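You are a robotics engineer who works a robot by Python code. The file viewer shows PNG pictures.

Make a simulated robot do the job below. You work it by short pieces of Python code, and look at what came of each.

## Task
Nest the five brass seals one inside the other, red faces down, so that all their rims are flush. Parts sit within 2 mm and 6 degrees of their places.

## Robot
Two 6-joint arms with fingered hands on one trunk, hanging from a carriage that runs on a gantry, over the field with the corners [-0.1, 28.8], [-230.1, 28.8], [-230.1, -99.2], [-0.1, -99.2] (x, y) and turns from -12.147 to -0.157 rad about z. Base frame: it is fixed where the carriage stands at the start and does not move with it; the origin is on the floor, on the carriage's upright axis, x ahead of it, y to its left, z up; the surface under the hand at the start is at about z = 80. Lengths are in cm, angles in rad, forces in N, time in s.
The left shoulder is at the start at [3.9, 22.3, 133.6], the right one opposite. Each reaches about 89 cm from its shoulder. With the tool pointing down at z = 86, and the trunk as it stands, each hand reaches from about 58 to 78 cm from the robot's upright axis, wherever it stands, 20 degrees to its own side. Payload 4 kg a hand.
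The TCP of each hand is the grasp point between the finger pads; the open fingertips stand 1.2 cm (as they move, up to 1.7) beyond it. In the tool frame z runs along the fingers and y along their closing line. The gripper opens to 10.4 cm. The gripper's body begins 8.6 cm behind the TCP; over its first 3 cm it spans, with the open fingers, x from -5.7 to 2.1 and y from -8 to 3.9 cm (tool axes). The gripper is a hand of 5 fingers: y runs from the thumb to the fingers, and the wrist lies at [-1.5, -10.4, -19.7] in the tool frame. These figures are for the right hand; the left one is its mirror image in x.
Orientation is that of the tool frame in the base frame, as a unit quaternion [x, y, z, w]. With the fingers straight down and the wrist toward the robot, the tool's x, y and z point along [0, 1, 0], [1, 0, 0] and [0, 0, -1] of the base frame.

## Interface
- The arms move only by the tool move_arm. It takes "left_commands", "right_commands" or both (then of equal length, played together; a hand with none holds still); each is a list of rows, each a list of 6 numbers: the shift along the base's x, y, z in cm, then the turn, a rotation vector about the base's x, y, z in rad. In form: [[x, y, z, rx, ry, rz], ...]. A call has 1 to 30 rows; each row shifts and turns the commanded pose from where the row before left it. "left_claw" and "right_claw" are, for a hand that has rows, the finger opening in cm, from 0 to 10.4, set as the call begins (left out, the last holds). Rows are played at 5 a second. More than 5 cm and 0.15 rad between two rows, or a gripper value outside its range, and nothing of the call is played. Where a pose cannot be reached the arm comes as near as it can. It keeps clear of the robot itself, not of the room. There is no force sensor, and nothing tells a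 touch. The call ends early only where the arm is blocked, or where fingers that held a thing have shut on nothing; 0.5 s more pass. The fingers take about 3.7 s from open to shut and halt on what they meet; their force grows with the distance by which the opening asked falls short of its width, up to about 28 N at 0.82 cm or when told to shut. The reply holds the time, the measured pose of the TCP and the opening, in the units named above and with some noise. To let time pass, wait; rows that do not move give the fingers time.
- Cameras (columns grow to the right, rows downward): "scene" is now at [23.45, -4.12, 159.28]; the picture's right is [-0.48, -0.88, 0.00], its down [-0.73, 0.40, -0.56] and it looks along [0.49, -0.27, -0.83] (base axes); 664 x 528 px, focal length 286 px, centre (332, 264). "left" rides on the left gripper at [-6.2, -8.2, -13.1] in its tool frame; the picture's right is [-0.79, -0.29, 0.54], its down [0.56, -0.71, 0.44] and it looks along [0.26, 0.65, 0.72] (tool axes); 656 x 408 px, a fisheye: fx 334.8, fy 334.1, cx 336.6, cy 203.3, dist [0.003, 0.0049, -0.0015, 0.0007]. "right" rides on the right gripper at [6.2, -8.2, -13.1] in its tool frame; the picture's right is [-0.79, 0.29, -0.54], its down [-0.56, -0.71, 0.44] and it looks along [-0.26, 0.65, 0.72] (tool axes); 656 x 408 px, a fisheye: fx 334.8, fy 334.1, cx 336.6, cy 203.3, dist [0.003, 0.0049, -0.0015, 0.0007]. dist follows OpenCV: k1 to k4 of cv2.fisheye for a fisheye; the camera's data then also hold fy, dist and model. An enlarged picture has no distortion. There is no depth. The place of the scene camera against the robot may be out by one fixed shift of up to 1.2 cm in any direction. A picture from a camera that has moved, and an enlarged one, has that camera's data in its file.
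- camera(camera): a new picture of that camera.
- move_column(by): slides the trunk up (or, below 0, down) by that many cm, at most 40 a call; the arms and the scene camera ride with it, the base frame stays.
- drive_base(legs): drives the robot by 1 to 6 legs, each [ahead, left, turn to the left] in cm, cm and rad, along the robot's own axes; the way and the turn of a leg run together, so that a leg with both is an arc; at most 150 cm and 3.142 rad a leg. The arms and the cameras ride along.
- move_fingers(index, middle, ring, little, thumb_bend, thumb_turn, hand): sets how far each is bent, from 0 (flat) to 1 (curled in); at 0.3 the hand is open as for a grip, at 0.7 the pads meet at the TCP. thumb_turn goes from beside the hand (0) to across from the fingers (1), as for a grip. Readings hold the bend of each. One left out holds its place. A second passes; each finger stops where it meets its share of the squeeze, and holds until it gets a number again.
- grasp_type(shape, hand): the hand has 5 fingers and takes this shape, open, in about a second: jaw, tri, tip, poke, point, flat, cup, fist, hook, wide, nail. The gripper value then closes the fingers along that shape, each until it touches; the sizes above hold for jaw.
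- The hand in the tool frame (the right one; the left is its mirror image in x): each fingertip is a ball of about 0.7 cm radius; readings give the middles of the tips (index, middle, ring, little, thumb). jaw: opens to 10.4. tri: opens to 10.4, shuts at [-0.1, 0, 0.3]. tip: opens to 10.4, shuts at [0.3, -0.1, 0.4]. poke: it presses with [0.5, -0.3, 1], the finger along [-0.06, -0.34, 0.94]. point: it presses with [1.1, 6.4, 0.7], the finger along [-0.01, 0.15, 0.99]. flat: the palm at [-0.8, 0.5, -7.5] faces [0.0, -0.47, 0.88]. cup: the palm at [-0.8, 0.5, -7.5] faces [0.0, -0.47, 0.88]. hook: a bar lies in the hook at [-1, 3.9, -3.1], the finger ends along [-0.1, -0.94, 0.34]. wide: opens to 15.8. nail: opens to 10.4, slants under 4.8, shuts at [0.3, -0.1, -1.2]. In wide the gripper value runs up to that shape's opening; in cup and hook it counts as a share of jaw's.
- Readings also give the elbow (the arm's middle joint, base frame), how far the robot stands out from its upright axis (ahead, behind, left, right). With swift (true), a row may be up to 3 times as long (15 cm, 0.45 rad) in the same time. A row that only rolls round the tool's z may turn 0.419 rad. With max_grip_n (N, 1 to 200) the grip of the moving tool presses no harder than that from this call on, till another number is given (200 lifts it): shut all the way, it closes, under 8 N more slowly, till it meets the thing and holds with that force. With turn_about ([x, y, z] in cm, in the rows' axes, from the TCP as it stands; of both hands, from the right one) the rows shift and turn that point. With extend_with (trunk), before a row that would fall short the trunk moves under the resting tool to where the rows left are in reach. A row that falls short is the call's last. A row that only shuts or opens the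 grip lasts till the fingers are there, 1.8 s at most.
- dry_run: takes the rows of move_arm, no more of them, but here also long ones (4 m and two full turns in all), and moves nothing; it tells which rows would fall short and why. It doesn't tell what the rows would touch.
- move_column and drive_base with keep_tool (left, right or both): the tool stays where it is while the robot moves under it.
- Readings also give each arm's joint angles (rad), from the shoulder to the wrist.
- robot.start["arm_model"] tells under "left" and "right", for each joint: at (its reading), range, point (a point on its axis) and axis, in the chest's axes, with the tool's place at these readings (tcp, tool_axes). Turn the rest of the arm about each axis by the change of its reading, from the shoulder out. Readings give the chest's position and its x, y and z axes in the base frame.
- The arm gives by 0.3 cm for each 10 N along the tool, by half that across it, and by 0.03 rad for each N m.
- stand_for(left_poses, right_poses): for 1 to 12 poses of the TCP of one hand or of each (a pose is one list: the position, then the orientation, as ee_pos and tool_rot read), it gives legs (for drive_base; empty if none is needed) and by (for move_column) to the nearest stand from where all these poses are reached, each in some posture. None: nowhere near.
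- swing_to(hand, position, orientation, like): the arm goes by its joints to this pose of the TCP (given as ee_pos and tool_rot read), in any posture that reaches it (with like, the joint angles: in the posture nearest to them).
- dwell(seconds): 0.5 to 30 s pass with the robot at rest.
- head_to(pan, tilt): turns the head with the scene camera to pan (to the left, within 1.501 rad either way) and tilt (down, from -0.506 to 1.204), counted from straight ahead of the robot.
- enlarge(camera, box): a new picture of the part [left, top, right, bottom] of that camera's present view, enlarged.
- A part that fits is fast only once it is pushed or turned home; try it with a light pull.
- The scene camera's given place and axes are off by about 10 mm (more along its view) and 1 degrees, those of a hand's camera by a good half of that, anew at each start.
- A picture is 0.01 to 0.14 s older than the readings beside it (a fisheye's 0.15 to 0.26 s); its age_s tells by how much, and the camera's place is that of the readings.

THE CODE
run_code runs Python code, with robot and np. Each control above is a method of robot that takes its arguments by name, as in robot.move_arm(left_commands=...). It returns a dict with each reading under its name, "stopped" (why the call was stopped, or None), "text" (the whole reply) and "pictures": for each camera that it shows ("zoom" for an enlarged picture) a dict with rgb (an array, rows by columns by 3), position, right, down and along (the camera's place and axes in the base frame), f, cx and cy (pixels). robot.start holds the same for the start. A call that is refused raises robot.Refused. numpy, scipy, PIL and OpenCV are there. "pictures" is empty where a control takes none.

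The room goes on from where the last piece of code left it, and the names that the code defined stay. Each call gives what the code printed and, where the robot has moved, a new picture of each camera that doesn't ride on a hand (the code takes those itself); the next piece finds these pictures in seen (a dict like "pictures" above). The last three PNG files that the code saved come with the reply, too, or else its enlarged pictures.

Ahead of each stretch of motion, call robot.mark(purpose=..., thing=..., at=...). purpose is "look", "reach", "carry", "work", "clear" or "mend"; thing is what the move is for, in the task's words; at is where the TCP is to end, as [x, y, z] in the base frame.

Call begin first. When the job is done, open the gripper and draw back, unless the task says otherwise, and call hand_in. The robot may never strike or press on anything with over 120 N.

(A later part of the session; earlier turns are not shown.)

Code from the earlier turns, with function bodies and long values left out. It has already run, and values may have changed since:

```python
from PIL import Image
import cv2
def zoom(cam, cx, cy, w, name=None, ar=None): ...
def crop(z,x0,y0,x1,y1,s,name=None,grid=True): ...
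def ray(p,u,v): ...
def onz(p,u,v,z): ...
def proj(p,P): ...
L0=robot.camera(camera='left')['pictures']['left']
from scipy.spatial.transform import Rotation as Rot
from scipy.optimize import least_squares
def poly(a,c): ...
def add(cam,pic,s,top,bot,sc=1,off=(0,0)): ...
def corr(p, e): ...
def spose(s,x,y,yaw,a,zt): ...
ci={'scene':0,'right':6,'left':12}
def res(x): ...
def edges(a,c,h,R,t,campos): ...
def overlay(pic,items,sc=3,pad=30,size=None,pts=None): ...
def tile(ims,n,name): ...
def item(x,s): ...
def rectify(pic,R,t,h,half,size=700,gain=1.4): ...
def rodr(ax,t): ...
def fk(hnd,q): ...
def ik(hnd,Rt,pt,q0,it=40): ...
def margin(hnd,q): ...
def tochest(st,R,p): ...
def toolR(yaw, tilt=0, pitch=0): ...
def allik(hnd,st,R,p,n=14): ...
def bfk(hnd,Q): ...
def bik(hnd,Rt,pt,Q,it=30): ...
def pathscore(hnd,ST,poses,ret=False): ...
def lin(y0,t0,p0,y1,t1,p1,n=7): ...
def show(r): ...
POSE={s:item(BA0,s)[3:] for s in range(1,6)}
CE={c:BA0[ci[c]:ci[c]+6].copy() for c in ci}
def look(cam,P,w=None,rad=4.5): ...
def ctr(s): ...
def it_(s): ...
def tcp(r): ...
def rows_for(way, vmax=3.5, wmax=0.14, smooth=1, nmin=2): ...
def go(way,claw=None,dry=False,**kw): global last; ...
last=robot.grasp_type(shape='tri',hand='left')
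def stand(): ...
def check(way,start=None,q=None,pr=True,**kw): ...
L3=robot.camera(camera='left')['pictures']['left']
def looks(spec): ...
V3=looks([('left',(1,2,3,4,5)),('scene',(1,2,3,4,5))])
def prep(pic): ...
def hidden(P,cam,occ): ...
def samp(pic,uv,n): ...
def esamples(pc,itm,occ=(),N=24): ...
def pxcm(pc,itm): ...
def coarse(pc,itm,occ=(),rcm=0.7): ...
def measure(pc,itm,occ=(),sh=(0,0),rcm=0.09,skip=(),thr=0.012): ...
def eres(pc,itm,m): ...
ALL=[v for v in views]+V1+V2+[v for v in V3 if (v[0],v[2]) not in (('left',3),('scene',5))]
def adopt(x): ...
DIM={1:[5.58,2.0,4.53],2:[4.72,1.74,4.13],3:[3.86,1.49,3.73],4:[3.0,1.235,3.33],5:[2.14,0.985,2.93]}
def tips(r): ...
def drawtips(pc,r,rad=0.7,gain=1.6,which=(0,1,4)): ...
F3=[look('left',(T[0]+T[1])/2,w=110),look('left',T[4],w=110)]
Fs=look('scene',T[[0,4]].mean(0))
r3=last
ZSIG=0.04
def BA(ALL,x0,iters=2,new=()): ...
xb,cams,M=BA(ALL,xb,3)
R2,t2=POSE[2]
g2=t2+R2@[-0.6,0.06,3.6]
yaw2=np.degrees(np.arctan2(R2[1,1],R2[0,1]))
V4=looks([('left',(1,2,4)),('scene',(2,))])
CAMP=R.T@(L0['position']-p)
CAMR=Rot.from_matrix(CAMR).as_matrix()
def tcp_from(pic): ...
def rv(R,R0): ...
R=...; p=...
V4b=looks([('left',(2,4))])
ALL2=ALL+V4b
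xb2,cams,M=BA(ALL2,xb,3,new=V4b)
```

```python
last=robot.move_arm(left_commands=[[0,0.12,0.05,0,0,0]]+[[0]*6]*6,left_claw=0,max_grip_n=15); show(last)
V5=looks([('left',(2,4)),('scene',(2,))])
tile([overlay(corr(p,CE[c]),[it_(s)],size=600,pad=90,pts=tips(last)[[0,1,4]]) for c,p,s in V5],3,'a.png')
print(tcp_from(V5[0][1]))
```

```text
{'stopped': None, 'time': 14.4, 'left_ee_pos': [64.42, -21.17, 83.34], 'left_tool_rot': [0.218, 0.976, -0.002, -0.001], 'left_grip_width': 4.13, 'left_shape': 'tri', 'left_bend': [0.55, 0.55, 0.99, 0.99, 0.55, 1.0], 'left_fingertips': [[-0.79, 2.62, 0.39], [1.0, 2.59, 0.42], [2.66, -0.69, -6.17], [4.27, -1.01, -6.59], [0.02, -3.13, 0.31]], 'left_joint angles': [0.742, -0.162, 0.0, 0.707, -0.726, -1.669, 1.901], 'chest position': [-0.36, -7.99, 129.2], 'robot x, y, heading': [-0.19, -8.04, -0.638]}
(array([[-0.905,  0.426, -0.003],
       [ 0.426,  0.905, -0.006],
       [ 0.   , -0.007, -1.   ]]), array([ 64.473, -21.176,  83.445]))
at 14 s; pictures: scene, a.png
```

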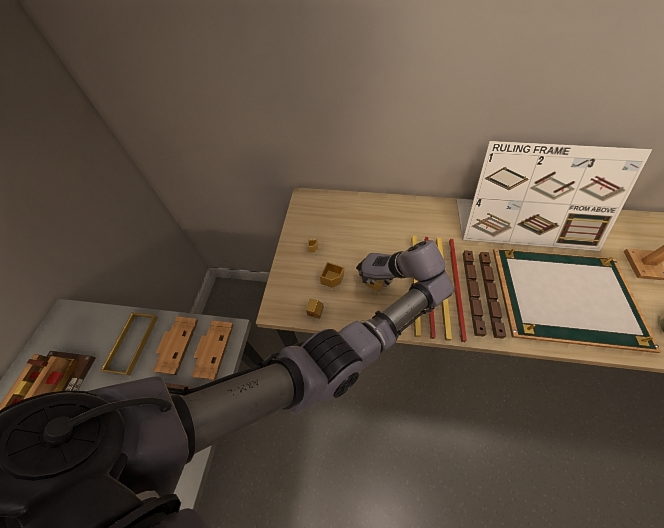

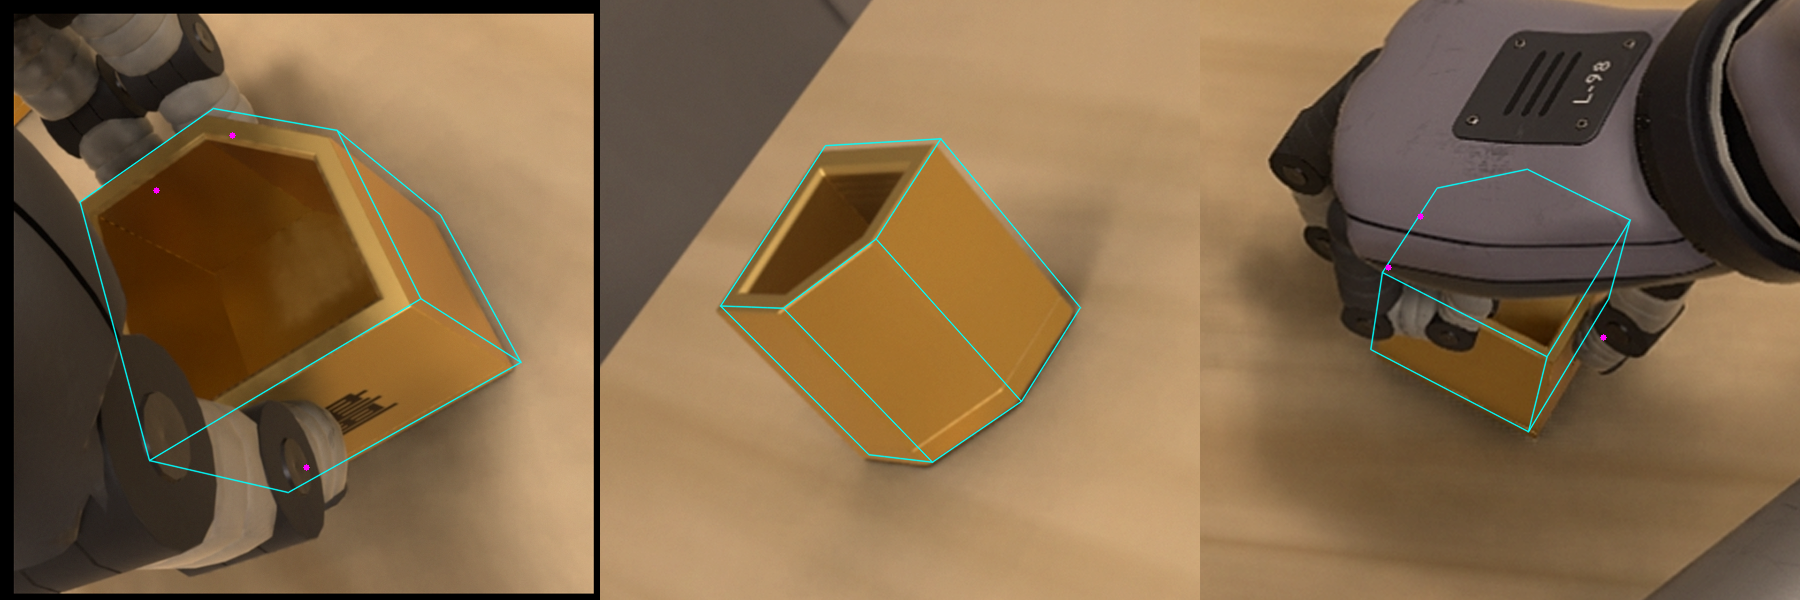

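```python
def dpose(R,t,d,h): 
    c=t+R[:,2]*h/2; dR=Rot.from_rotvec(d[3:6]).as_matrix(); R2=dR@R; return R2,c+d[:3]-R2[:,2]*h/2
def fit(pcs,s,R,t,occ=(),rcm=0.6,sig=(1,1,1,.2,.2,.2),iters=4,skip=(),pr=True):
    h=DIM[s][2]; d=np.zeros(6); itm=lambda d:(*DIM[s],*dpose(R,t,d,h))
    for pc in pcs: prep(pc)
    for it in range(iters):
        M=[measure(pc,itm(d),occ,sh=coarse(pc,itm(d),occ,rcm) if it==0 and rcm else (0,0),rcm=[0.15,0.12,0.08,0.06][min(it,3)],skip=skip) for pc in pcs]
        f=lambda d: np.concatenate([eres(pc,itm(d),m) for pc,m in zip(pcs,M) if m]+[d/np.array(sig)])
        sol=least_squares(f,d,loss='cauchy' if it>0 else 'soft_l1',x_scale='jac'); d=sol.x
    if pr: print('fit',s,'d',d[:3],np.degrees(d[3:]),'rms %.2f'%np.std(sol.fun),'sd',np.sqrt(np.diag(np.linalg.inv(sol.jac.T@sol.jac)))*[1,1,1,57,57,57],[m and m['nm'][::2] for m in M])
    return dpose(R,t,d,h)
adopt(xb2); xb=xb2; ALL=ALL2
pc=corr(V5[0][1],CE['left']); Rs,ts=fit([pc],2,*POSE[2]); Rt,pt=tcp_from(V5[0][1])
GR=(Rt.T@Rs,Rt.T@(ts-pt)); print(GR)
Image.fromarray(overlay(pc,[(*DIM[2],Rs,ts)],size=800,pad=30)).save('a.png')
def tool_for(Rs,ts,G=None):
    G=G or GR; Rt=Rs@G[0].T; return Rt,ts-Rt@G[1]
R1,t1=POSE[1]; Rh,ph=tool_for(R1,t1+[0,0,4.53+0.9]); print(ph,rv(Rh,toolR(-104.9)))
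R,p=tcp(last)
way=[(R,p+[0,0,1.5],1.5),(toolR(50),p+[0,1,5.5]),(toolR(-20),np.r_[64.6,-14.5,90.3]),(toolR(-92),ph+[0,-0.8,0.9]),(Rh,ph)]
check(way);go(way,dry=True)
```

```text
fit 2 d [-0.044  0.043  0.143] [ 0.237 -0.213  0.048] rms 0.30 sd [0.01  0.037 0.062 0.295 0.244 0.286] [['t0', 'b0', 't1', 'b1', 'v1', 't2', 'v2', 't3']]
(array([[-1.   ,  0.004,  0.002],
       [ 0.004,  1.   , -0.012],
       [-0.002, -0.012, -1.   ]]), array([-0.4  ,  0.003,  3.308]))
[64.924 -8.322 88.733] [ 0.653 -0.292 -0.203]
[[ 64.42 -21.17  84.21   0.75  -0.17   0.72  -0.73  -1.68   1.89   0.01]
 [ 64.42 -20.88  86.02   0.7   -0.17   0.85  -0.76  -1.7    1.76   0.  ]
 [ 64.42 -20.35  88.1    0.65  -0.17   1.02  -0.79  -1.7    1.57   0.  ]
 [ 64.43 -19.76  88.94   0.59  -0.17   1.14  -0.79  -1.66   1.41   0.  ]
 [ 64.45 -19.14  89.11   0.54  -0.16   1.24  -0.76  -1.61   1.26   0.  ]
 [ 64.47 -18.51  89.27   0.49  -0.14   1.33  -0.72  -1.56   1.11   0.  ]
 [ 64.49 -17.88  89.43   0.45  -0.12   1.42  -0.66  -1.51   0.97   0.  ]
 [ 64.51 -17.26  89.59   0.42  -0.09   1.49  -0.58  -1.48   0.83   0.  ]
 [ 64.53 -16.63  89.75   0.39  -0.06   1.56  -0.49  -1.45   0.69   0.  ]
 [ 64.55 -16.    89.91   0.36  -0.02   1.63  -0.38  -1.44   0.56   0.  ]
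 [ 64.57 -15.38  90.07   0.33   0.03   1.68  -0.26  -1.43   0.44   0.  ]
 [ 64.59 -14.75  90.24   0.31   0.08   1.73  -0.12  -1.43   0.32   0.  ]
 [ 64.62 -14.15  90.26   0.3    0.15   1.76   0.01  -1.42   0.21   0.  ]
 [ 64.66 -13.57  90.19   0.28   0.21   1.78   0.15  -1.41   0.11   0.  ]
 [ 64.69 -13.    90.11   0.27   0.28   1.79   0.3   -1.41   0.     0.  ]
 [ 64.73 -12.42  90.04   0.27   0.34   1.79   0.44  -1.4   -0.11   0.  ]
 [ 64.76 -11.84  89.97   0.27   0.4    1.77   0.58  -1.4   -0.22   0.  ]
 [ 64.8  -11.26  89.9    0.28   0.45   1.75   0.71  -1.4   -0.35   0.  ]
 [ 64.83 -10.69  89.83   0.29   0.49   1.71   0.83  -1.42  -0.48   0.  ]
 [ 64.86 -10.11  89.75   0.32   0.53   1.67   0.94  -1.46  -0.62   0.  ]
 [ 64.9   -9.53  89.68   0.35   0.55   1.62   1.02  -1.51  -0.77   0.  ]
 [ 64.92  -8.98  89.48   0.39   0.55   1.55   1.09  -1.57  -0.91   0.  ]
 [ 64.92  -8.51  88.95   0.43   0.54   1.48   1.11  -1.64  -1.07   0.  ]
 [ 64.92  -8.32  88.73   0.45   0.54   1.45   1.11  -1.67  -1.12   0.  ]]
24 every row is in reach
left fingertips at the last pose, as now bent (base frame): [[63.4, -10.4, 88.4], [65.1, -10.9, 88.4], [67.5, -8.2, 95.0], [69.1, -8.3, 95.5], [65.7, -5.1, 88.6]]
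at 14 s; pictures: scene, a.png
```

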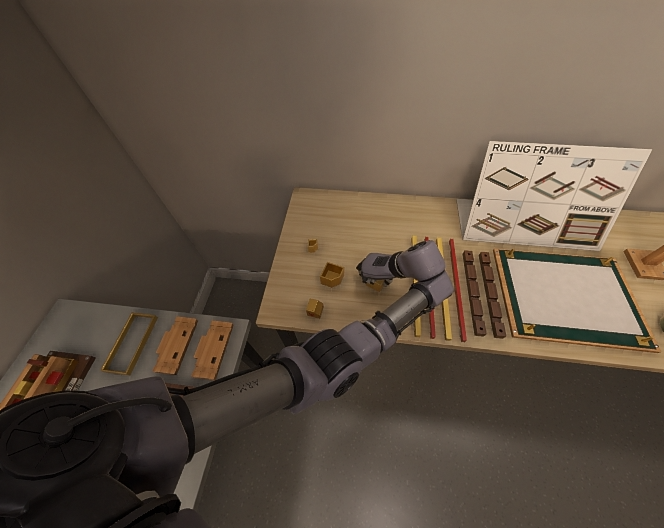

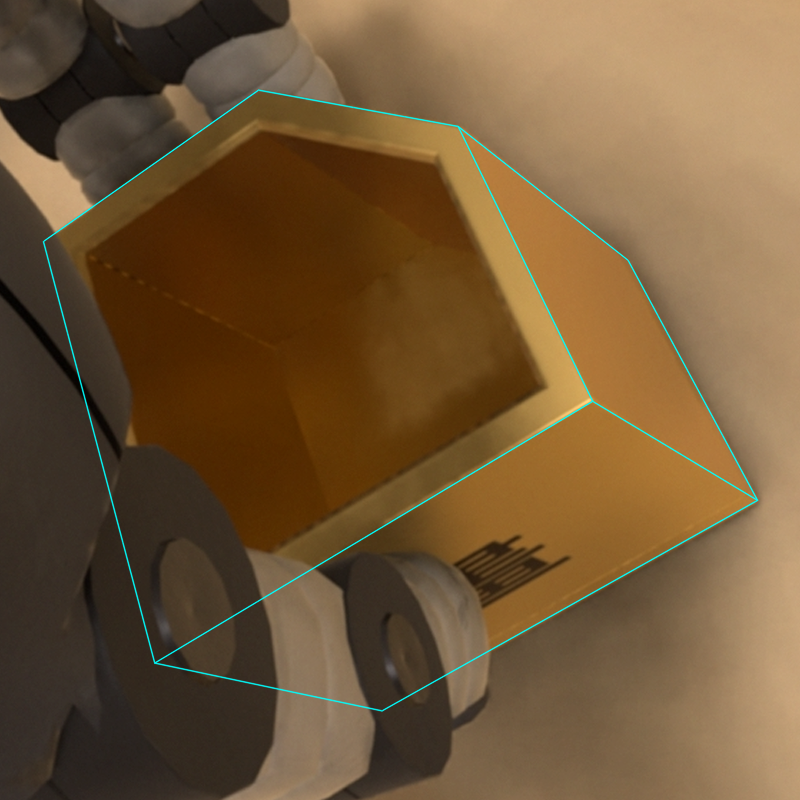

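```python
r5=last
def go(way,claw=None,dry=False,settle=0,**kw):
    global last
    ex={k:kw.pop(k) for k in list(kw) if k in('max_grip_n',)}
    rows=rows_for([tcp(last)]+way,**kw)+[[0]*6]*settle
    if dry: print(len(rows),robot.dry_run(left_commands=rows[:30])['text']); return
    for i in range(0,len(rows),30):
        if claw is not None and i==0: ex['left_claw']=claw
        last=robot.move_arm(left_commands=rows[i:i+30],**ex); ex={}
        if last['stopped'] or 'out of reach' in last['text']: print(last['text']); break
    show(last); R,p=tcp(last); print('rows',len(rows),'err',p-way[-1][1],np.degrees(Rot.from_matrix(R@way[-1][0].T).as_rotvec()))
    return last
robot.mark(purpose='carry',thing='second largest brass seal, into the largest',at=[float(ph[0]),float(ph[1]),85.8])
go(way,settle=3); r6=last
Rt,pt=tcp(last); POSE2_0=POSE[2]; POSE[2]=(Rt@GR[0],pt+Rt@GR[1])
mid=POSE[1][1]+[0,0,4.6]
HL=look('left',mid,rad=6.5); HS=look('scene',mid)
print(tcp_from(HL)[1],rv(tcp_from(HL)[0],Rt))
tile([overlay(corr(HL,CE['left']),[it_(1),it_(2)],size=800,pad=30),overlay(corr(HS,CE['scene']),[it_(1),it_(2)],size=800,pad=30)],2,'a.png')
L6=robot.camera(camera='left')['pictures']['left']; Image.fromarray(cv2.resize(L6['rgb'],None,fx=2,fy=2)).save('b.png')
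V6=looks([('left',(3,5)),('scene',(3,5))])
```

```text
{'stopped': None, 'time': 19.9, 'left_ee_pos': [64.81, -8.21, 88.98], 'left_tool_rot': [0.992, -0.129, 0.0, -0.006], 'left_grip_width': 4.02, 'left_shape': 'tri', 'left_bend': [0.55, 0.55, 1.0, 1.0, 0.56, 1.0], 'left_fingertips': [[-0.79, 2.62, 0.39], [1.0, 2.59, 0.42], [2.72, -0.51, -6.57], [4.28, -0.79, -6.98], [0.02, -3.13, 0.31]], 'left_joint angles': [0.438, 0.548, 0.0, 1.47, 1.126, -1.67, -1.108], 'chest position': [-0.38, -8.0, 129.2], 'robot x, y, heading': [-0.19, -8.04, -0.638]}
rows 27 err [-0.114  0.112  0.247] [0.028 0.201 0.286]
[64.821 -8.214 88.946] [-0.007 -0.152  0.005]
at 20 s; pictures: scene, a.png, b.png
```

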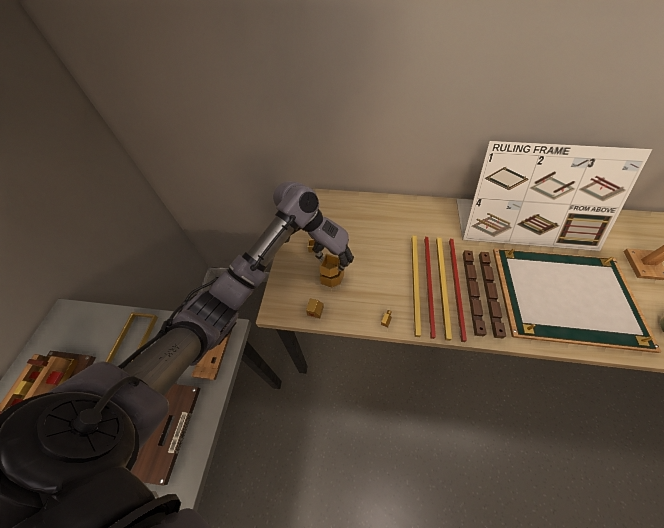

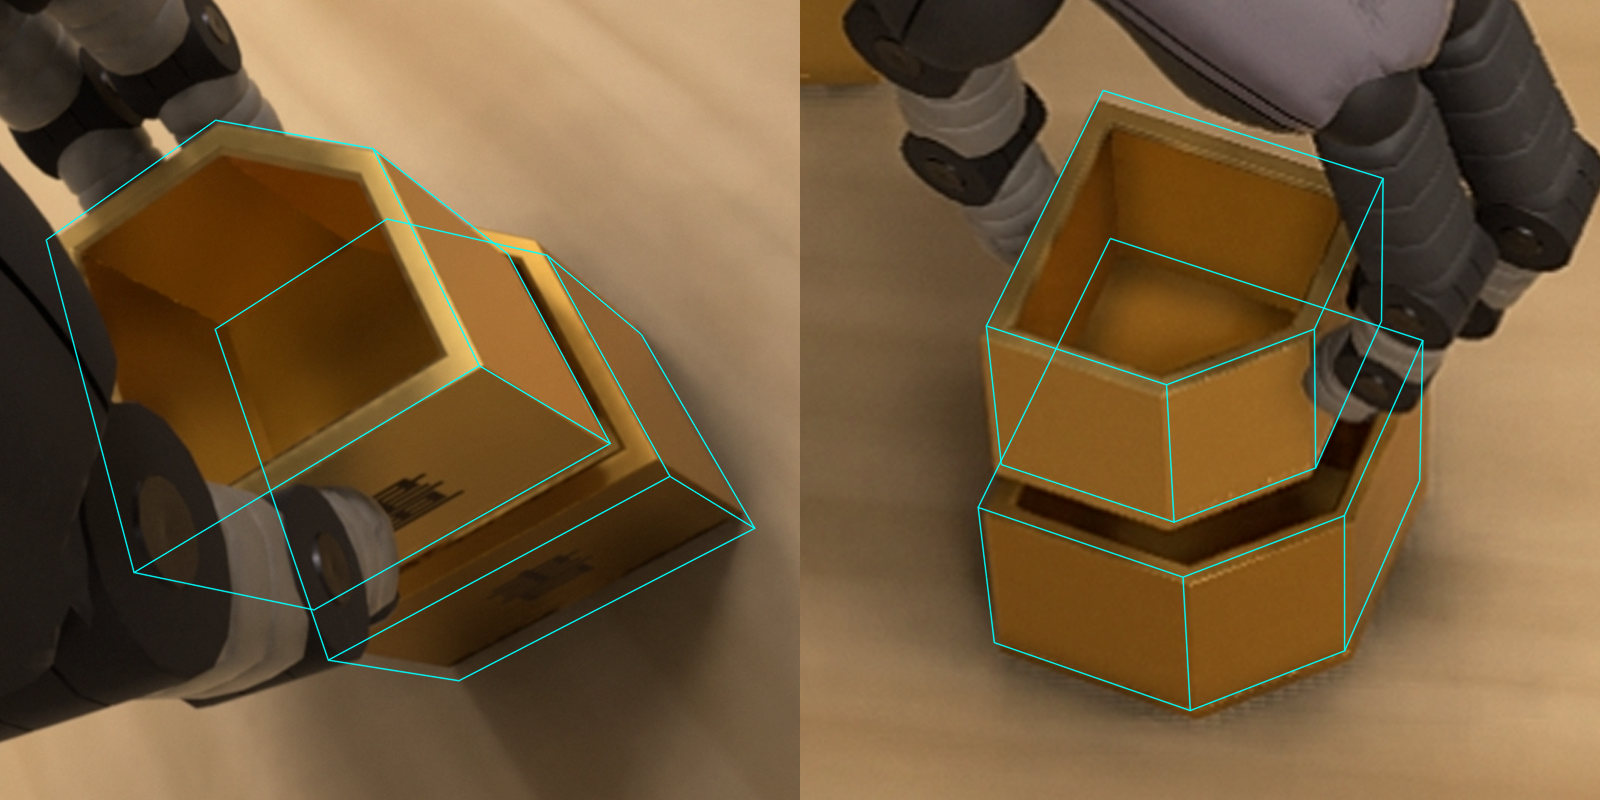

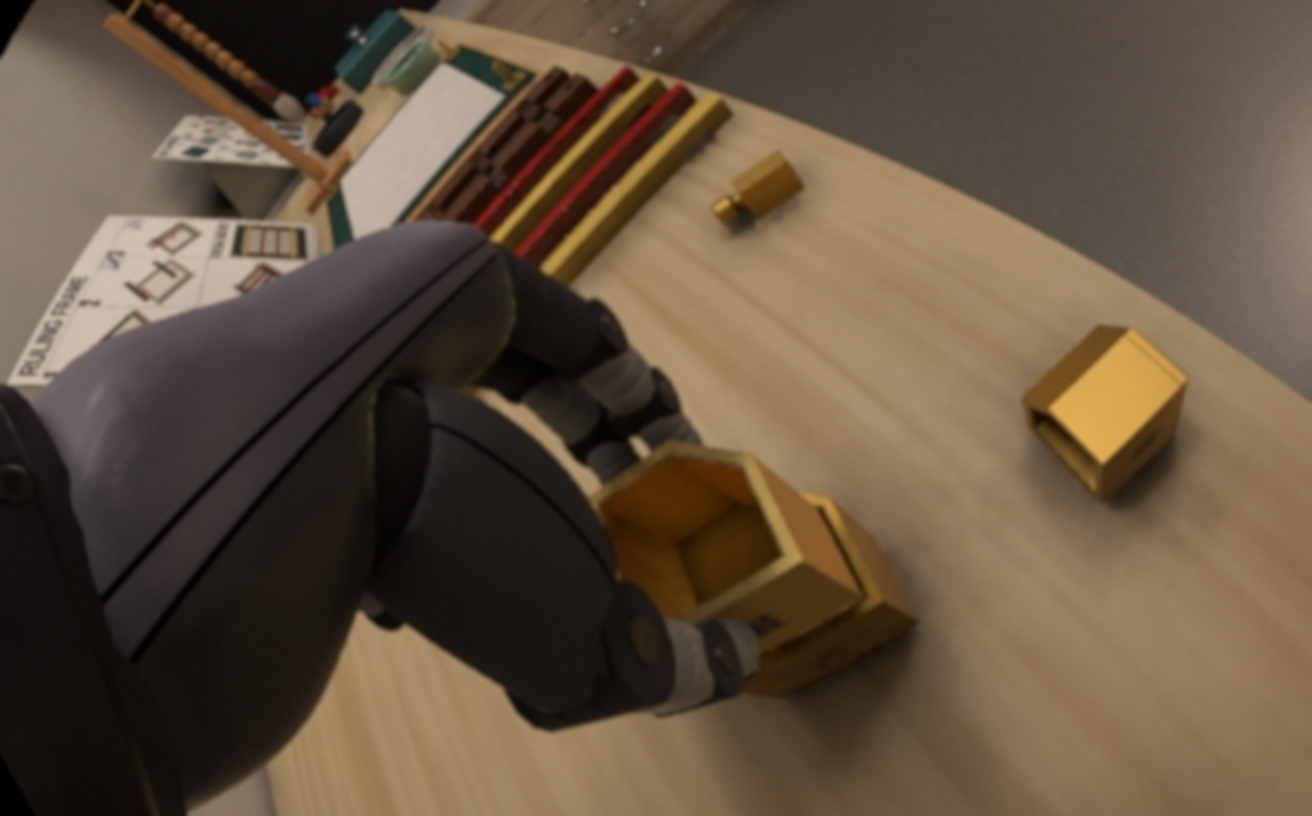

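```python
def relfit(pics,s,R,t,fixed,rcm=0.45,sig=(.5,.5,.5,.05,.05,.05),iters=4,name='a.png',skipf={},extra=(),e0=None,size=800):
    # pics: [(cam,pic)], fixed: seals that stand still ; extra: [(index of pic with same camera pose, pic, seal)]
    h=DIM[s][2]; n=len(pics); x=np.zeros(6+6*n); itm=lambda x:(*DIM[s],*dpose(R,t,x[:6],h))
    if e0 is not None: x[6:]=np.ravel(e0)
    for c,p in pics: prep(p)
    for i,p,k in extra: prep(p)
    cam=lambda x,i,p=None: corr(pics[i][1] if p is None else p,CE[pics[i][0]]+x[6+6*i:12+6*i])
    sg=np.r_[sig,np.tile([.25,.25,.25,.004,.004,.004],n)]
    for it in range(iters):
        M=[]; r_=[0.13,0.11,0.08,0.06][min(it,3)]
        for i in range(n):
            pc=cam(x,i); occ=[it_(fixed[0])]
            M.append((i,None,None,measure(pc,itm(x),occ,sh=coarse(pc,itm(x),occ,rcm) if it==0 and rcm else (0,0),rcm=r_)))
            for k in fixed:
                if k!=fixed[0] and it<2: continue
                occ=[itm(x)]; sk=tuple(skipf.get(k,()))+(() if k==fixed[0] else tuple(a+str(b) for a in 'bv' for b in range(5)))
                M.append((i,None,k,measure(pc,it_(k),occ,sh=coarse(pc,it_(k),occ,rcm) if it==0 and rcm else (0,0),rcm=r_,skip=sk)))
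        for i,p,k in extra:
            pc=cam(x,i,p); M.append((i,p,k,measure(pc,it_(k),(),sh=coarse(pc,it_(k),(),rcm) if it==0 and rcm else (0,0),rcm=r_)))
        f=lambda x: np.concatenate([eres(cam(x,i,p),itm(x) if k is None else it_(k),m) for i,p,k,m in M if m]+[x/sg])
        sol=least_squares(f,x,loss='cauchy' if it>0 else 'soft_l1',x_scale='jac'); x=sol.x
    print('rms %.2f'%np.std(sol.fun),'sd',(np.sqrt(np.diag(np.linalg.inv(sol.jac.T@sol.jac)))[:6]*[1,1,1,57,57,57])); print('cams',x[6:].reshape(-1,6)); print([(i,k,m and m['nm'][::2]) for i,p,k,m in M])
    Rs,ts=dpose(R,t,x[:6],h); R1,t1=POSE[fixed[0]]
    print('bottom centre rel. to outer seal (its axes)',R1.T@(ts-t1),'rot',np.degrees(Rot.from_matrix(R1.T@Rs).as_rotvec()))
    if name: tile([overlay(cam(x,i),[it_(fixed[0]),itm(x)],size=size,pad=30) for i in range(n)],n,name)
    return Rs,ts
Rs,ts=relfit([('left',HL)],2,*POSE[2],[1],name=None)
Rs,ts=relfit([('left',HL),('scene',HS)],2,*POSE[2],[1])
```

```text
rms 0.63 sd [0.02  0.062 0.143 0.39  0.268 0.289]
cams [[ 0.138  0.233 -0.091  0.002  0.     0.001]]
[(0, None, ['t0', 'b0', 't1', 'b1', 'v1', 't2', 'v2', 't3']), (0, 1, ['t0', 'b0', 't1', 'b1', 'v1', 't2', 'v2'])]
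bottom centre rel. to outer seal (its axes) [ 0.147 -0.387  5.537] rot [-0.628  0.357  0.47 ]
rms 0.77 sd [0.019 0.019 0.05  0.33  0.273 0.254]
cams [[ 0.137  0.237 -0.065  0.002  0.001  0.001]
 [ 0.006  0.122  0.471  0.003 -0.002 -0.001]]
[(0, None, ['t0', 't1', 'b1', 'v1', 't2', 'v2', 't3']), (0, 1, ['t0', 'b0', 't1', 'b1', 'v1', 't2', 'v2']), (1, None, ['t0', 't1', 'b1', 'v1', 't2', 'b2', 'v2', 't3', 'b3', 't4']), (1, 1, ['t1', 'b1', 'v1', 't2', 'b2', 'v2', 't3', 'b3', 'v3', 'v4'])]
bottom centre rel. to outer seal (its axes) [ 0.121 -0.312  5.463] rot [-0.073  0.396  0.513]
at 20 s; pictures: a.png
```

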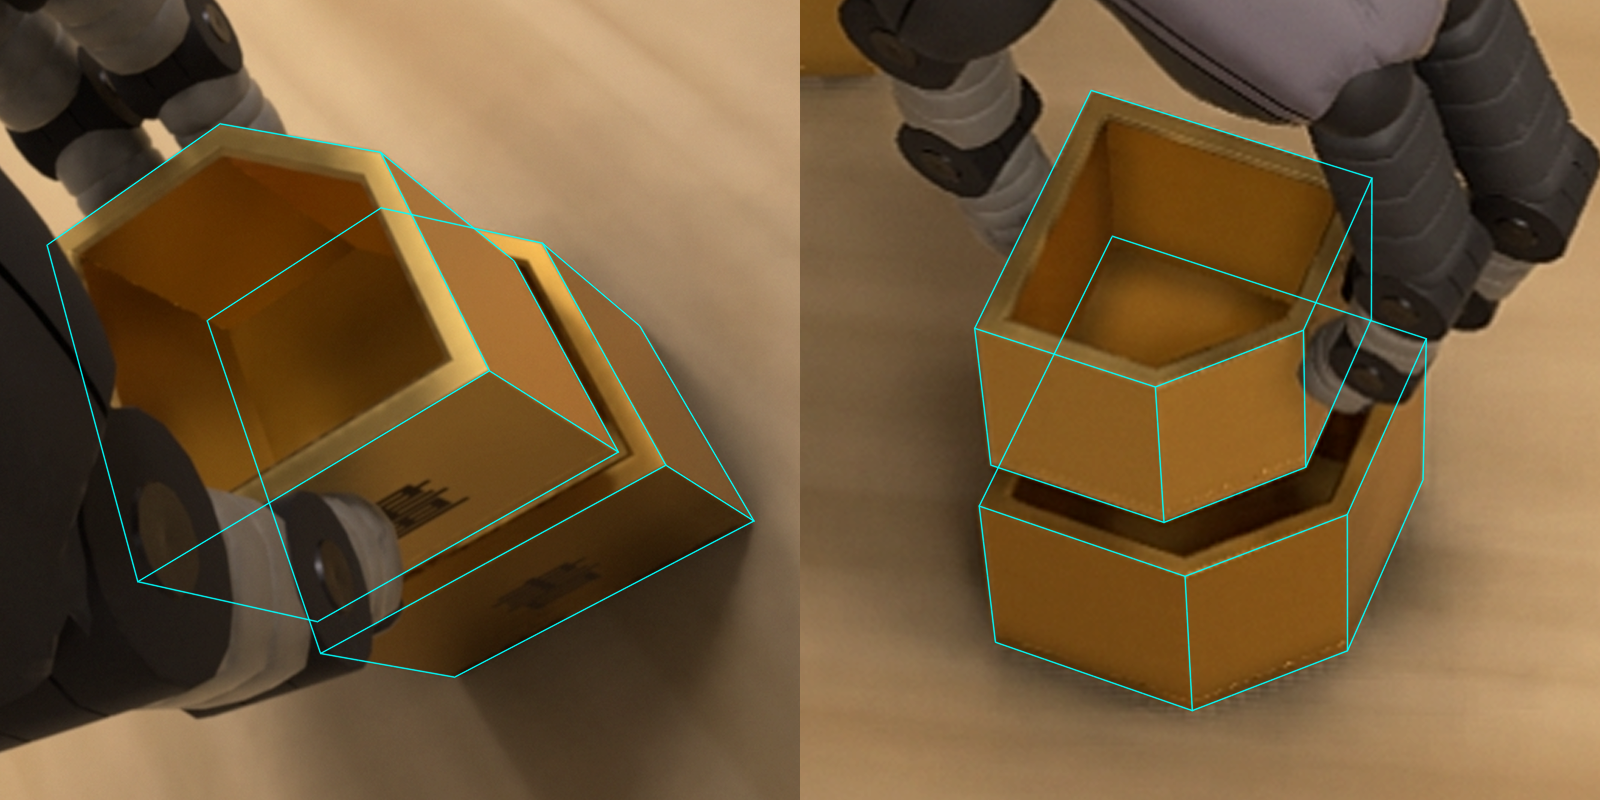

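```python
def align(Rs,ts,zb,off=(0,0),outer=1):
    # tool pose that brings the held seal (now at Rs,ts) to the outer seal's axis with its bottom zb above the outer's bottom
    global GR
    Rt,pt=tcp(last); GR=(Rt.T@Rs,Rt.T@(ts-pt)); R1,t1=POSE[outer]
    return tool_for(R1,t1+R1@[off[0],off[1],zb])
def held(s):
    Rt,pt=tcp(last); POSE[s]=(Rt@GR[0],pt+Rt@GR[1]); return POSE[s]
HL6=HL; HL6['occ']=[(*DIM[2],Rs,ts)]
go([align(Rs,ts,4.53+0.25)],settle=2)
HL=look('left',mid,rad=6); HS=look('scene',mid)
Rs,ts=relfit([('left',HL),('scene',HS)],2,*held(2),[1])
```

```text
{'stopped': None, 'time': 20.8, 'left_ee_pos': [64.86, -8.54, 88.16], 'left_tool_rot': [0.991, -0.136, -0.001, -0.004], 'left_grip_width': 4.02, 'left_shape': 'tri', 'left_bend': [0.55, 0.55, 1.0, 1.0, 0.56, 1.0], 'left_fingertips': [[-0.79, 2.62, 0.39], [1.0, 2.59, 0.42], [2.72, -0.51, -6.57], [4.28, -0.79, -6.98], [0.02, -3.13, 0.31]], 'left_joint angles': [0.454, 0.531, 0.0, 1.429, 1.114, -1.674, -1.14], 'chest position': [-0.38, -7.99, 129.2], 'robot x, y, heading': [-0.19, -8.03, -0.638]}
rows 4 err [-0.009  0.008 -0.135] [-0.245 -0.253 -0.296]
rms 0.73 sd [0.016 0.016 0.04  0.249 0.26  0.219]
cams [[-0.025  0.226  0.019  0.     0.    -0.002]
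 [-0.019 -0.079  0.304  0.001 -0.001  0.001]]
[(0, None, ['t0', 'b0', 't1', 'b1', 'v1', 't2', 'v2', 't3']), (0, 1, ['t0', 'b0', 'v0', 't1', 'b1', 'v1', 't2', 'v2']), (1, None, ['t0', 't1', 'b1', 'v1', 't2', 'b2', 'v2', 'b3', 'v3', 't4']), (1, 1, ['t1', 'b1', 'v1', 't2', 'b2', 'v2', 't3', 'b3', 'v3', 'v4'])]
bottom centre rel. to outer seal (its axes) [-0.027 -0.024  4.732] rot [-0.194 -0.087 -0.286]
at 21 s; pictures: scene, a.png
```

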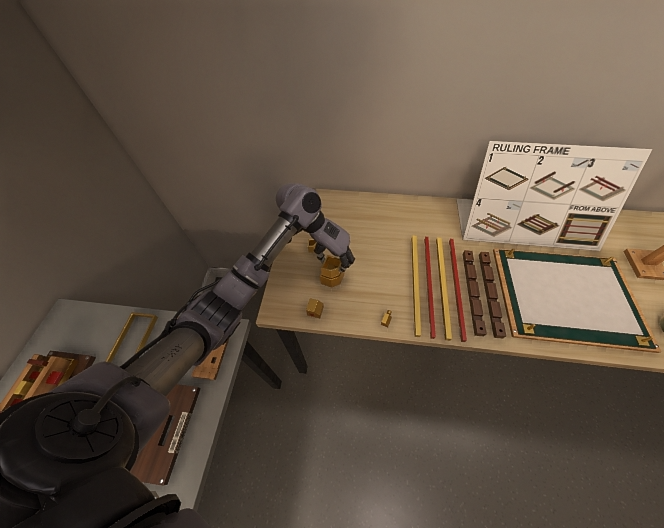

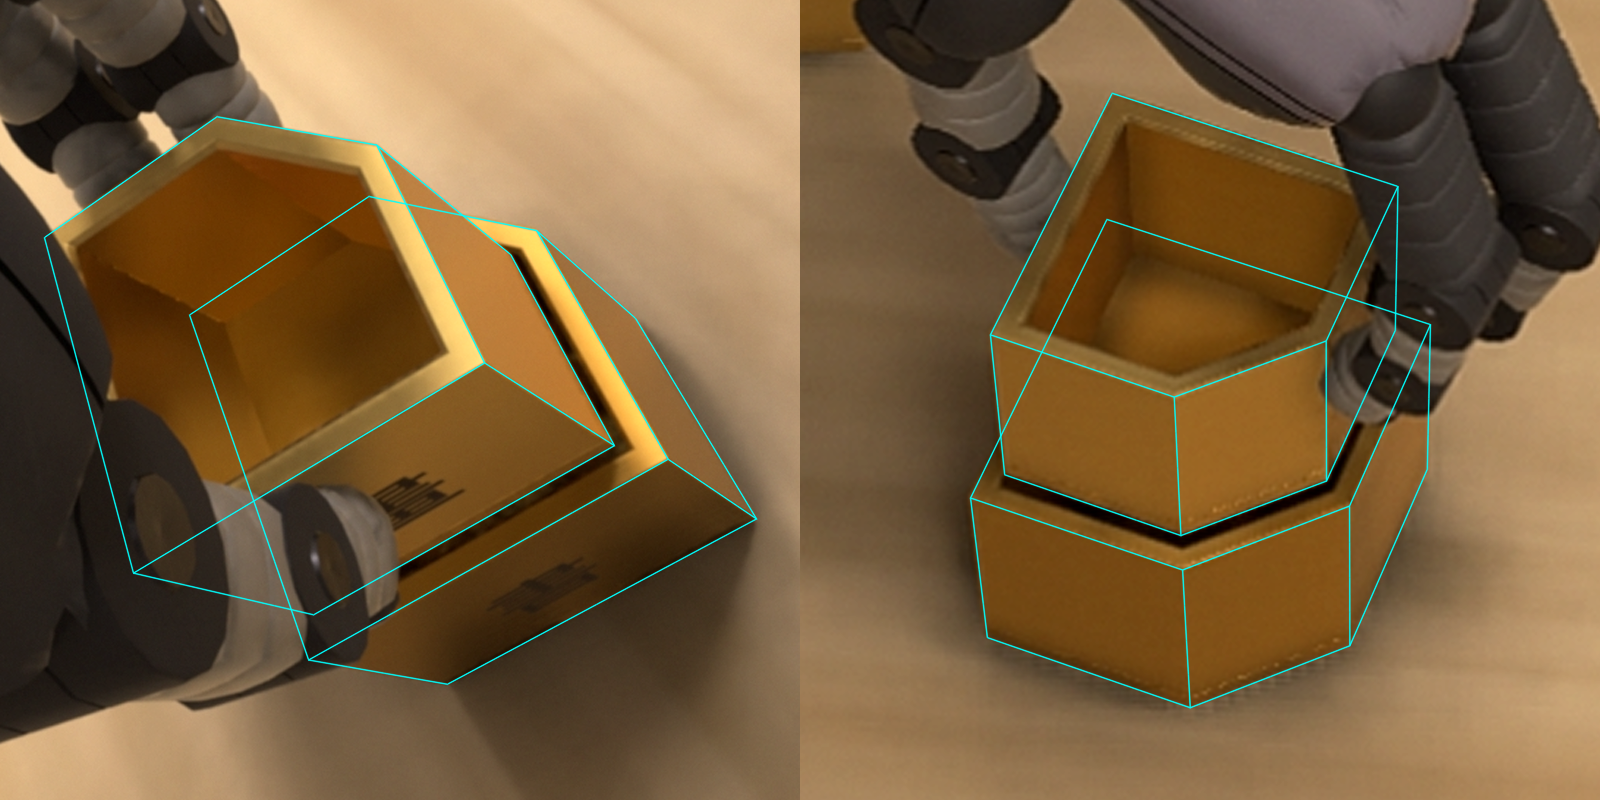

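```python
align(Rs,ts,2.4); R,p=tcp(last)
go([(R,p+[0,0,-0.7],0.4),(R,p+[0,0,-2.3],0.7)])
HL=look('left',mid,rad=6); HS=look('scene',mid)
Rs,ts=relfit([('left',HL),('scene',HS)],2,*held(2),[1])
```

```text
{'stopped': None, 'time': 22.5, 'left_ee_pos': [64.87, -8.51, 85.82], 'left_tool_rot': [0.991, -0.136, -0.001, -0.004], 'left_grip_width': 3.99, 'left_shape': 'tri', 'left_bend': [0.55, 0.55, 1.0, 1.0, 0.55, 1.0], 'left_fingertips': [[-0.79, 2.62, 0.39], [1.0, 2.59, 0.42], [2.71, -0.37, -6.57], [4.34, -0.7, -7.04], [0.02, -3.13, 0.31]], 'left_joint angles': [0.449, 0.508, 0.0, 1.372, 1.087, -1.641, -1.194], 'chest position': [-0.38, -8.0, 129.2], 'robot x, y, heading': [-0.19, -8.03, -0.638]}
rows 6 err [ 0.01  0.03 -0.04] [0. 0. 0.]
rms 0.86 sd [0.027 0.031 0.047 0.552 0.549 0.335]
cams [[-0.02   0.246 -0.057  0.     0.    -0.001]
 [ 0.03  -0.023  0.088  0.001 -0.002  0.   ]]
[(0, None, ['t0', 't1', 'v1', 't2', 't3']), (0, 1, ['b0', 't1', 'b1', 'v1', 't2', 'v2']), (1, None, ['t1', 'v1', 't2', 'v2', 't3', 't4']), (1, 1, ['t1', 'b1', 'v1', 't2', 'b2', 'v2', 'b3', 'v3'])]
bottom centre rel. to outer seal (its axes) [-0.053 -0.055  2.526] rot [-0.103  0.245  0.202]
at 22 s; pictures: scene, a.png
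```

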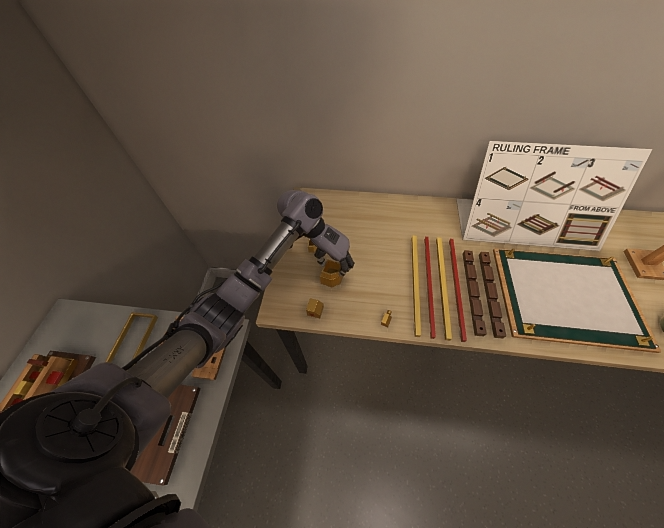

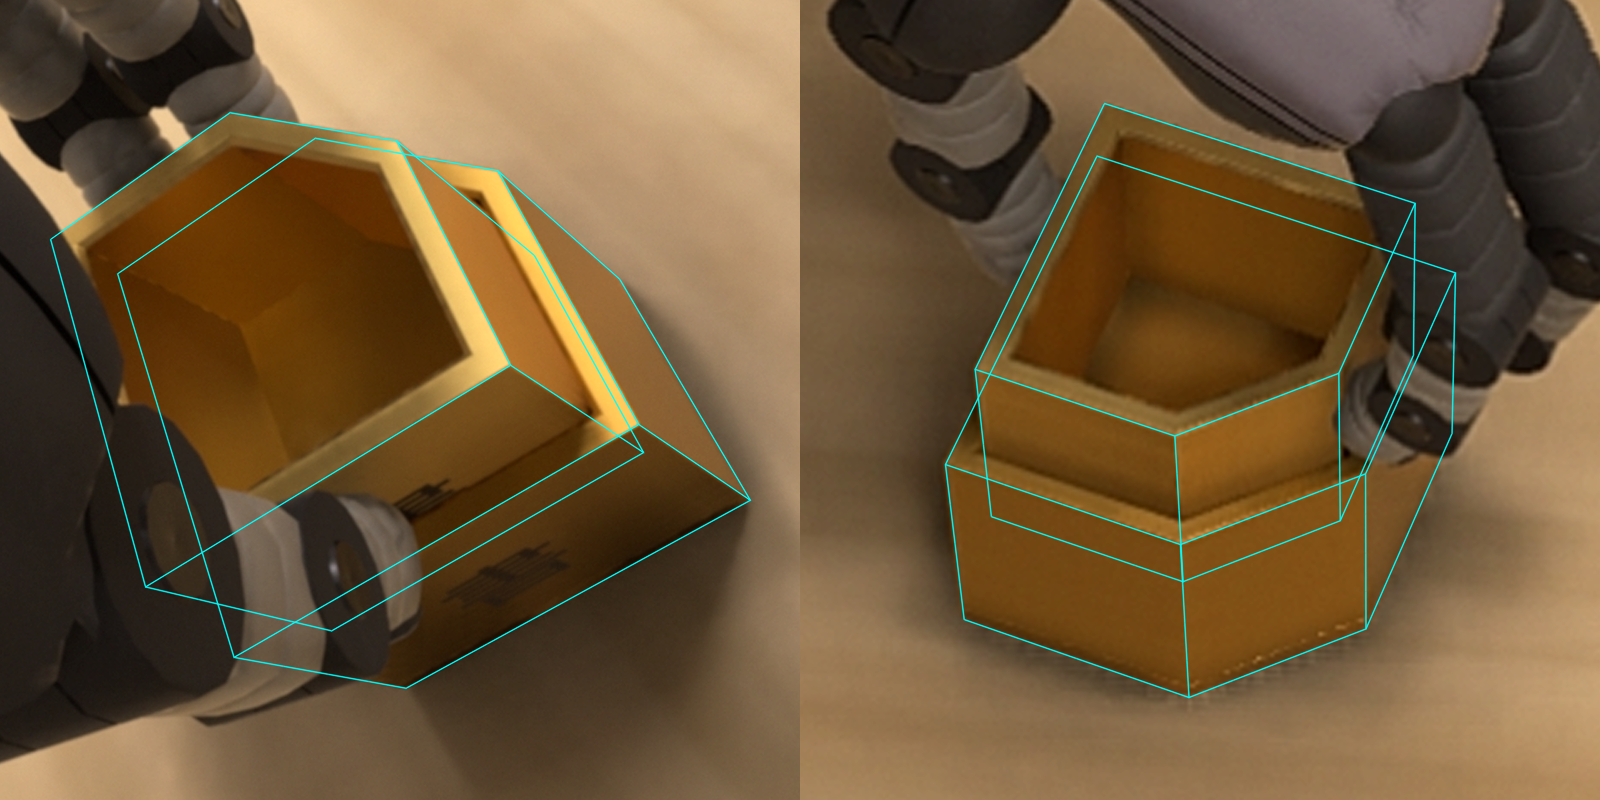

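```python
R,p=tcp(last)
robot.mark(purpose='clear',thing='second largest brass seal',at=p.tolist())
last=robot.move_arm(left_commands=[[0]*6]*3,left_claw=5.9); show(last); r7=last
HL=look('left',mid,rad=6); HS=look('scene',mid)
R1,t1=POSE[1]
Rs,ts=relfit([('left',HL),('scene',HS)],2,R1,t1+[0,0,0.42],[1],rcm=0,e0=[[-0.02,0.246,-0.057,0,0,-0.001],[0.03,-0.023,0.088,0.001,-0.002,0]])
V7=looks([('left',(3,5))]); HL7=HL
```

```text
{'stopped': None, 'time': 24.2, 'left_ee_pos': [64.9, -8.3, 85.92], 'left_tool_rot': [0.991, -0.136, -0.001, -0.005], 'left_grip_width': 5.85, 'left_shape': 'tri', 'left_bend': [0.47, 0.47, 0.95, 0.96, 0.47, 1.0], 'left_fingertips': [[-0.85, 3.61, 0.41], [1.0, 3.69, 0.32], [2.57, -0.67, -5.55], [4.18, -1.0, -6.24], [-0.03, -3.75, 0.31]], 'left_joint angles': [0.449, 0.51, 0.0, 1.374, 1.087, -1.641, -1.192], 'chest position': [-0.36, -8.0, 129.2], 'robot x, y, heading': [-0.19, -8.04, -0.638]}
rms 0.77 sd [0.018 0.021 0.024 0.412 0.442 0.231]
cams [[ 0.076  0.13   0.058 -0.001  0.001 -0.001]
 [ 0.021  0.03   0.205  0.001 -0.001 -0.001]]
[(0, None, ['t0', 't1', 't2', 't3', 't4']), (0, 1, ['t0', 'b0', 't1', 'b1', 'v1', 't2', 'v2', 't3', 't4']), (1, None, ['t0', 't1', 't2', 't3', 't4']), (1, 1, ['t0', 't1', 'b1', 'v1', 't2', 'b2', 'v2', 't3', 'b3', 'v3', 't4'])]
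bottom centre rel. to outer seal (its axes) [0.027 0.03  0.393] rot [ 0.445 -0.191 -0.242]
at 24 s; pictures: scene, a.png
```

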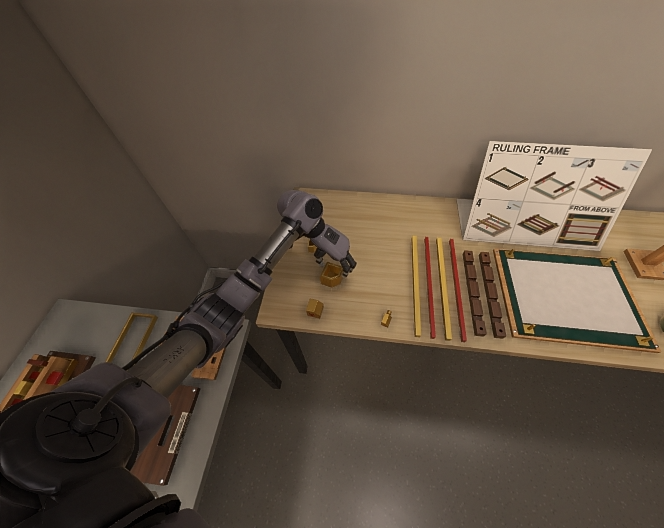

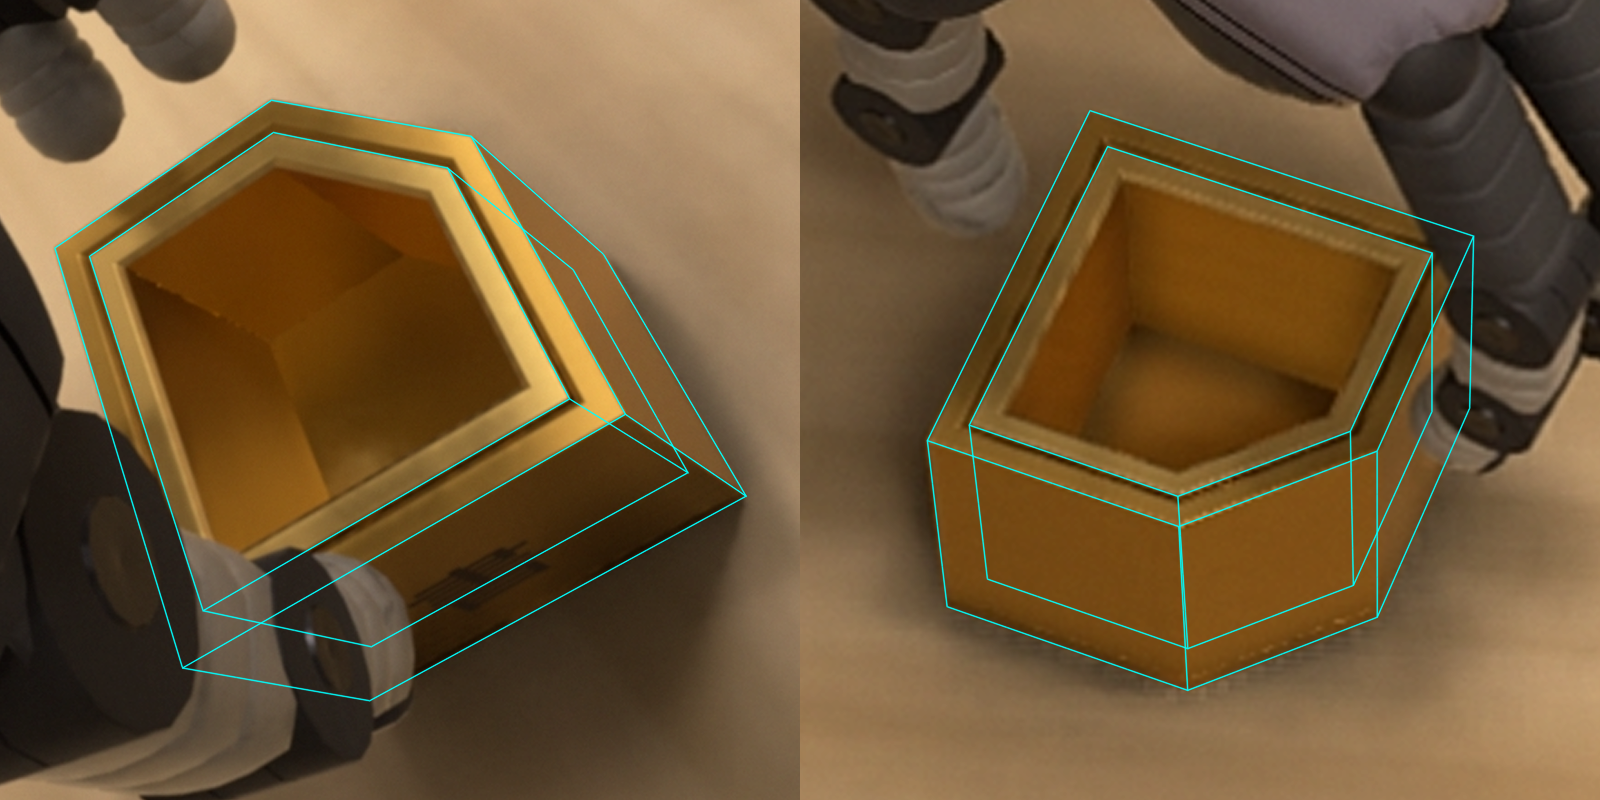

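```python
NEST={2:(R1,t1+R1@[0.02,0.01,0.4])}
new=V6+V7+[('left',HL7,1)]
ALL3=ALL+new
xb3,cams,M=BA(ALL3,xb,3,new=new)
pcF=corr(Fs,xb3[:6]+xb3[49+18:49+24]); R,p=tcp(r3)
for nm,(u,v),xt in [('littlePIP',(505,578),5.6),('littleDIP',(602,600),5.2),('middlePIP',(408,393),1.9),('middleDIP',(418,465),1.8),('palm edge',(640,545),5.2),('palm edge',(520,520),5.2),('palm edge',(850,530),4.5)]:
    o,d=ray(pcF,u/2,v/2); o=R.T@(o-p); d=R.T@d; print(nm,o+d*(xt-o[0])/d[0],d)
```

```text
rms 0.9841143109467486 779
rms 0.8696941829854146 785
rms 0.8774074141171143 787
[[-1.068 -1.376 -1.431 -0.    -0.027  0.003]
 [-0.302  0.061 -0.675  0.006 -0.003 -0.002]
 [-0.165 -0.222 -0.082 -0.011 -0.002  0.005]] 79.99488989338121
[[ 64.523  -8.263   2.882   5.591   2.002   4.549]
 [ 64.823 -21.467  -0.438   4.719   1.733   4.115]
 [ 51.65   -4.413  -0.138   3.863   1.487   3.737]
 [ 75.331  -0.505   3.273   2.997   1.227   3.324]
 [ 51.209 -24.353  -0.313   2.145   0.985   2.932]]
[[ 0.047  0.046 -0.111 -0.001  0.    -0.001]
 [-0.005  0.001 -0.006  0.    -0.    -0.   ]
 [ 0.01  -0.019 -0.011 -0.002  0.    -0.   ]
 [-0.054 -0.054  0.09   0.001 -0.001  0.001]
 [-0.006  0.001  0.022  0.    -0.001 -0.   ]
 [ 0.042 -0.036  0.024 -0.002  0.001 -0.002]
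 [-0.058  0.142 -0.01   0.001 -0.     0.009]
 [-0.022 -0.074 -0.03   0.002 -0.004 -0.001]
 [ 0.01   0.047 -0.054  0.     0.002  0.002]
 [ 0.009  0.002  0.066 -0.001 -0.    -0.   ]]
littlePIP [ 5.6    1.241 -5.189] [-0.487  0.187  0.853]
littleDIP [ 5.2   -0.815 -5.538] [-0.495  0.161  0.854]
middlePIP [ 1.9    5.632 -4.094] [-0.511  0.235  0.827]
middleDIP [ 1.8    5.237 -1.329] [-0.498  0.224  0.838]
palm edge [ 5.2   -1.36  -8.209] [-0.512  0.158  0.844]
palm edge [ 5.2    1.272 -6.936] [-0.501  0.191  0.844]
palm edge [  4.5    -5.167 -11.071] [-0.541  0.108  0.834]
at 24 s; pictures: none, as the robot has not moved
```

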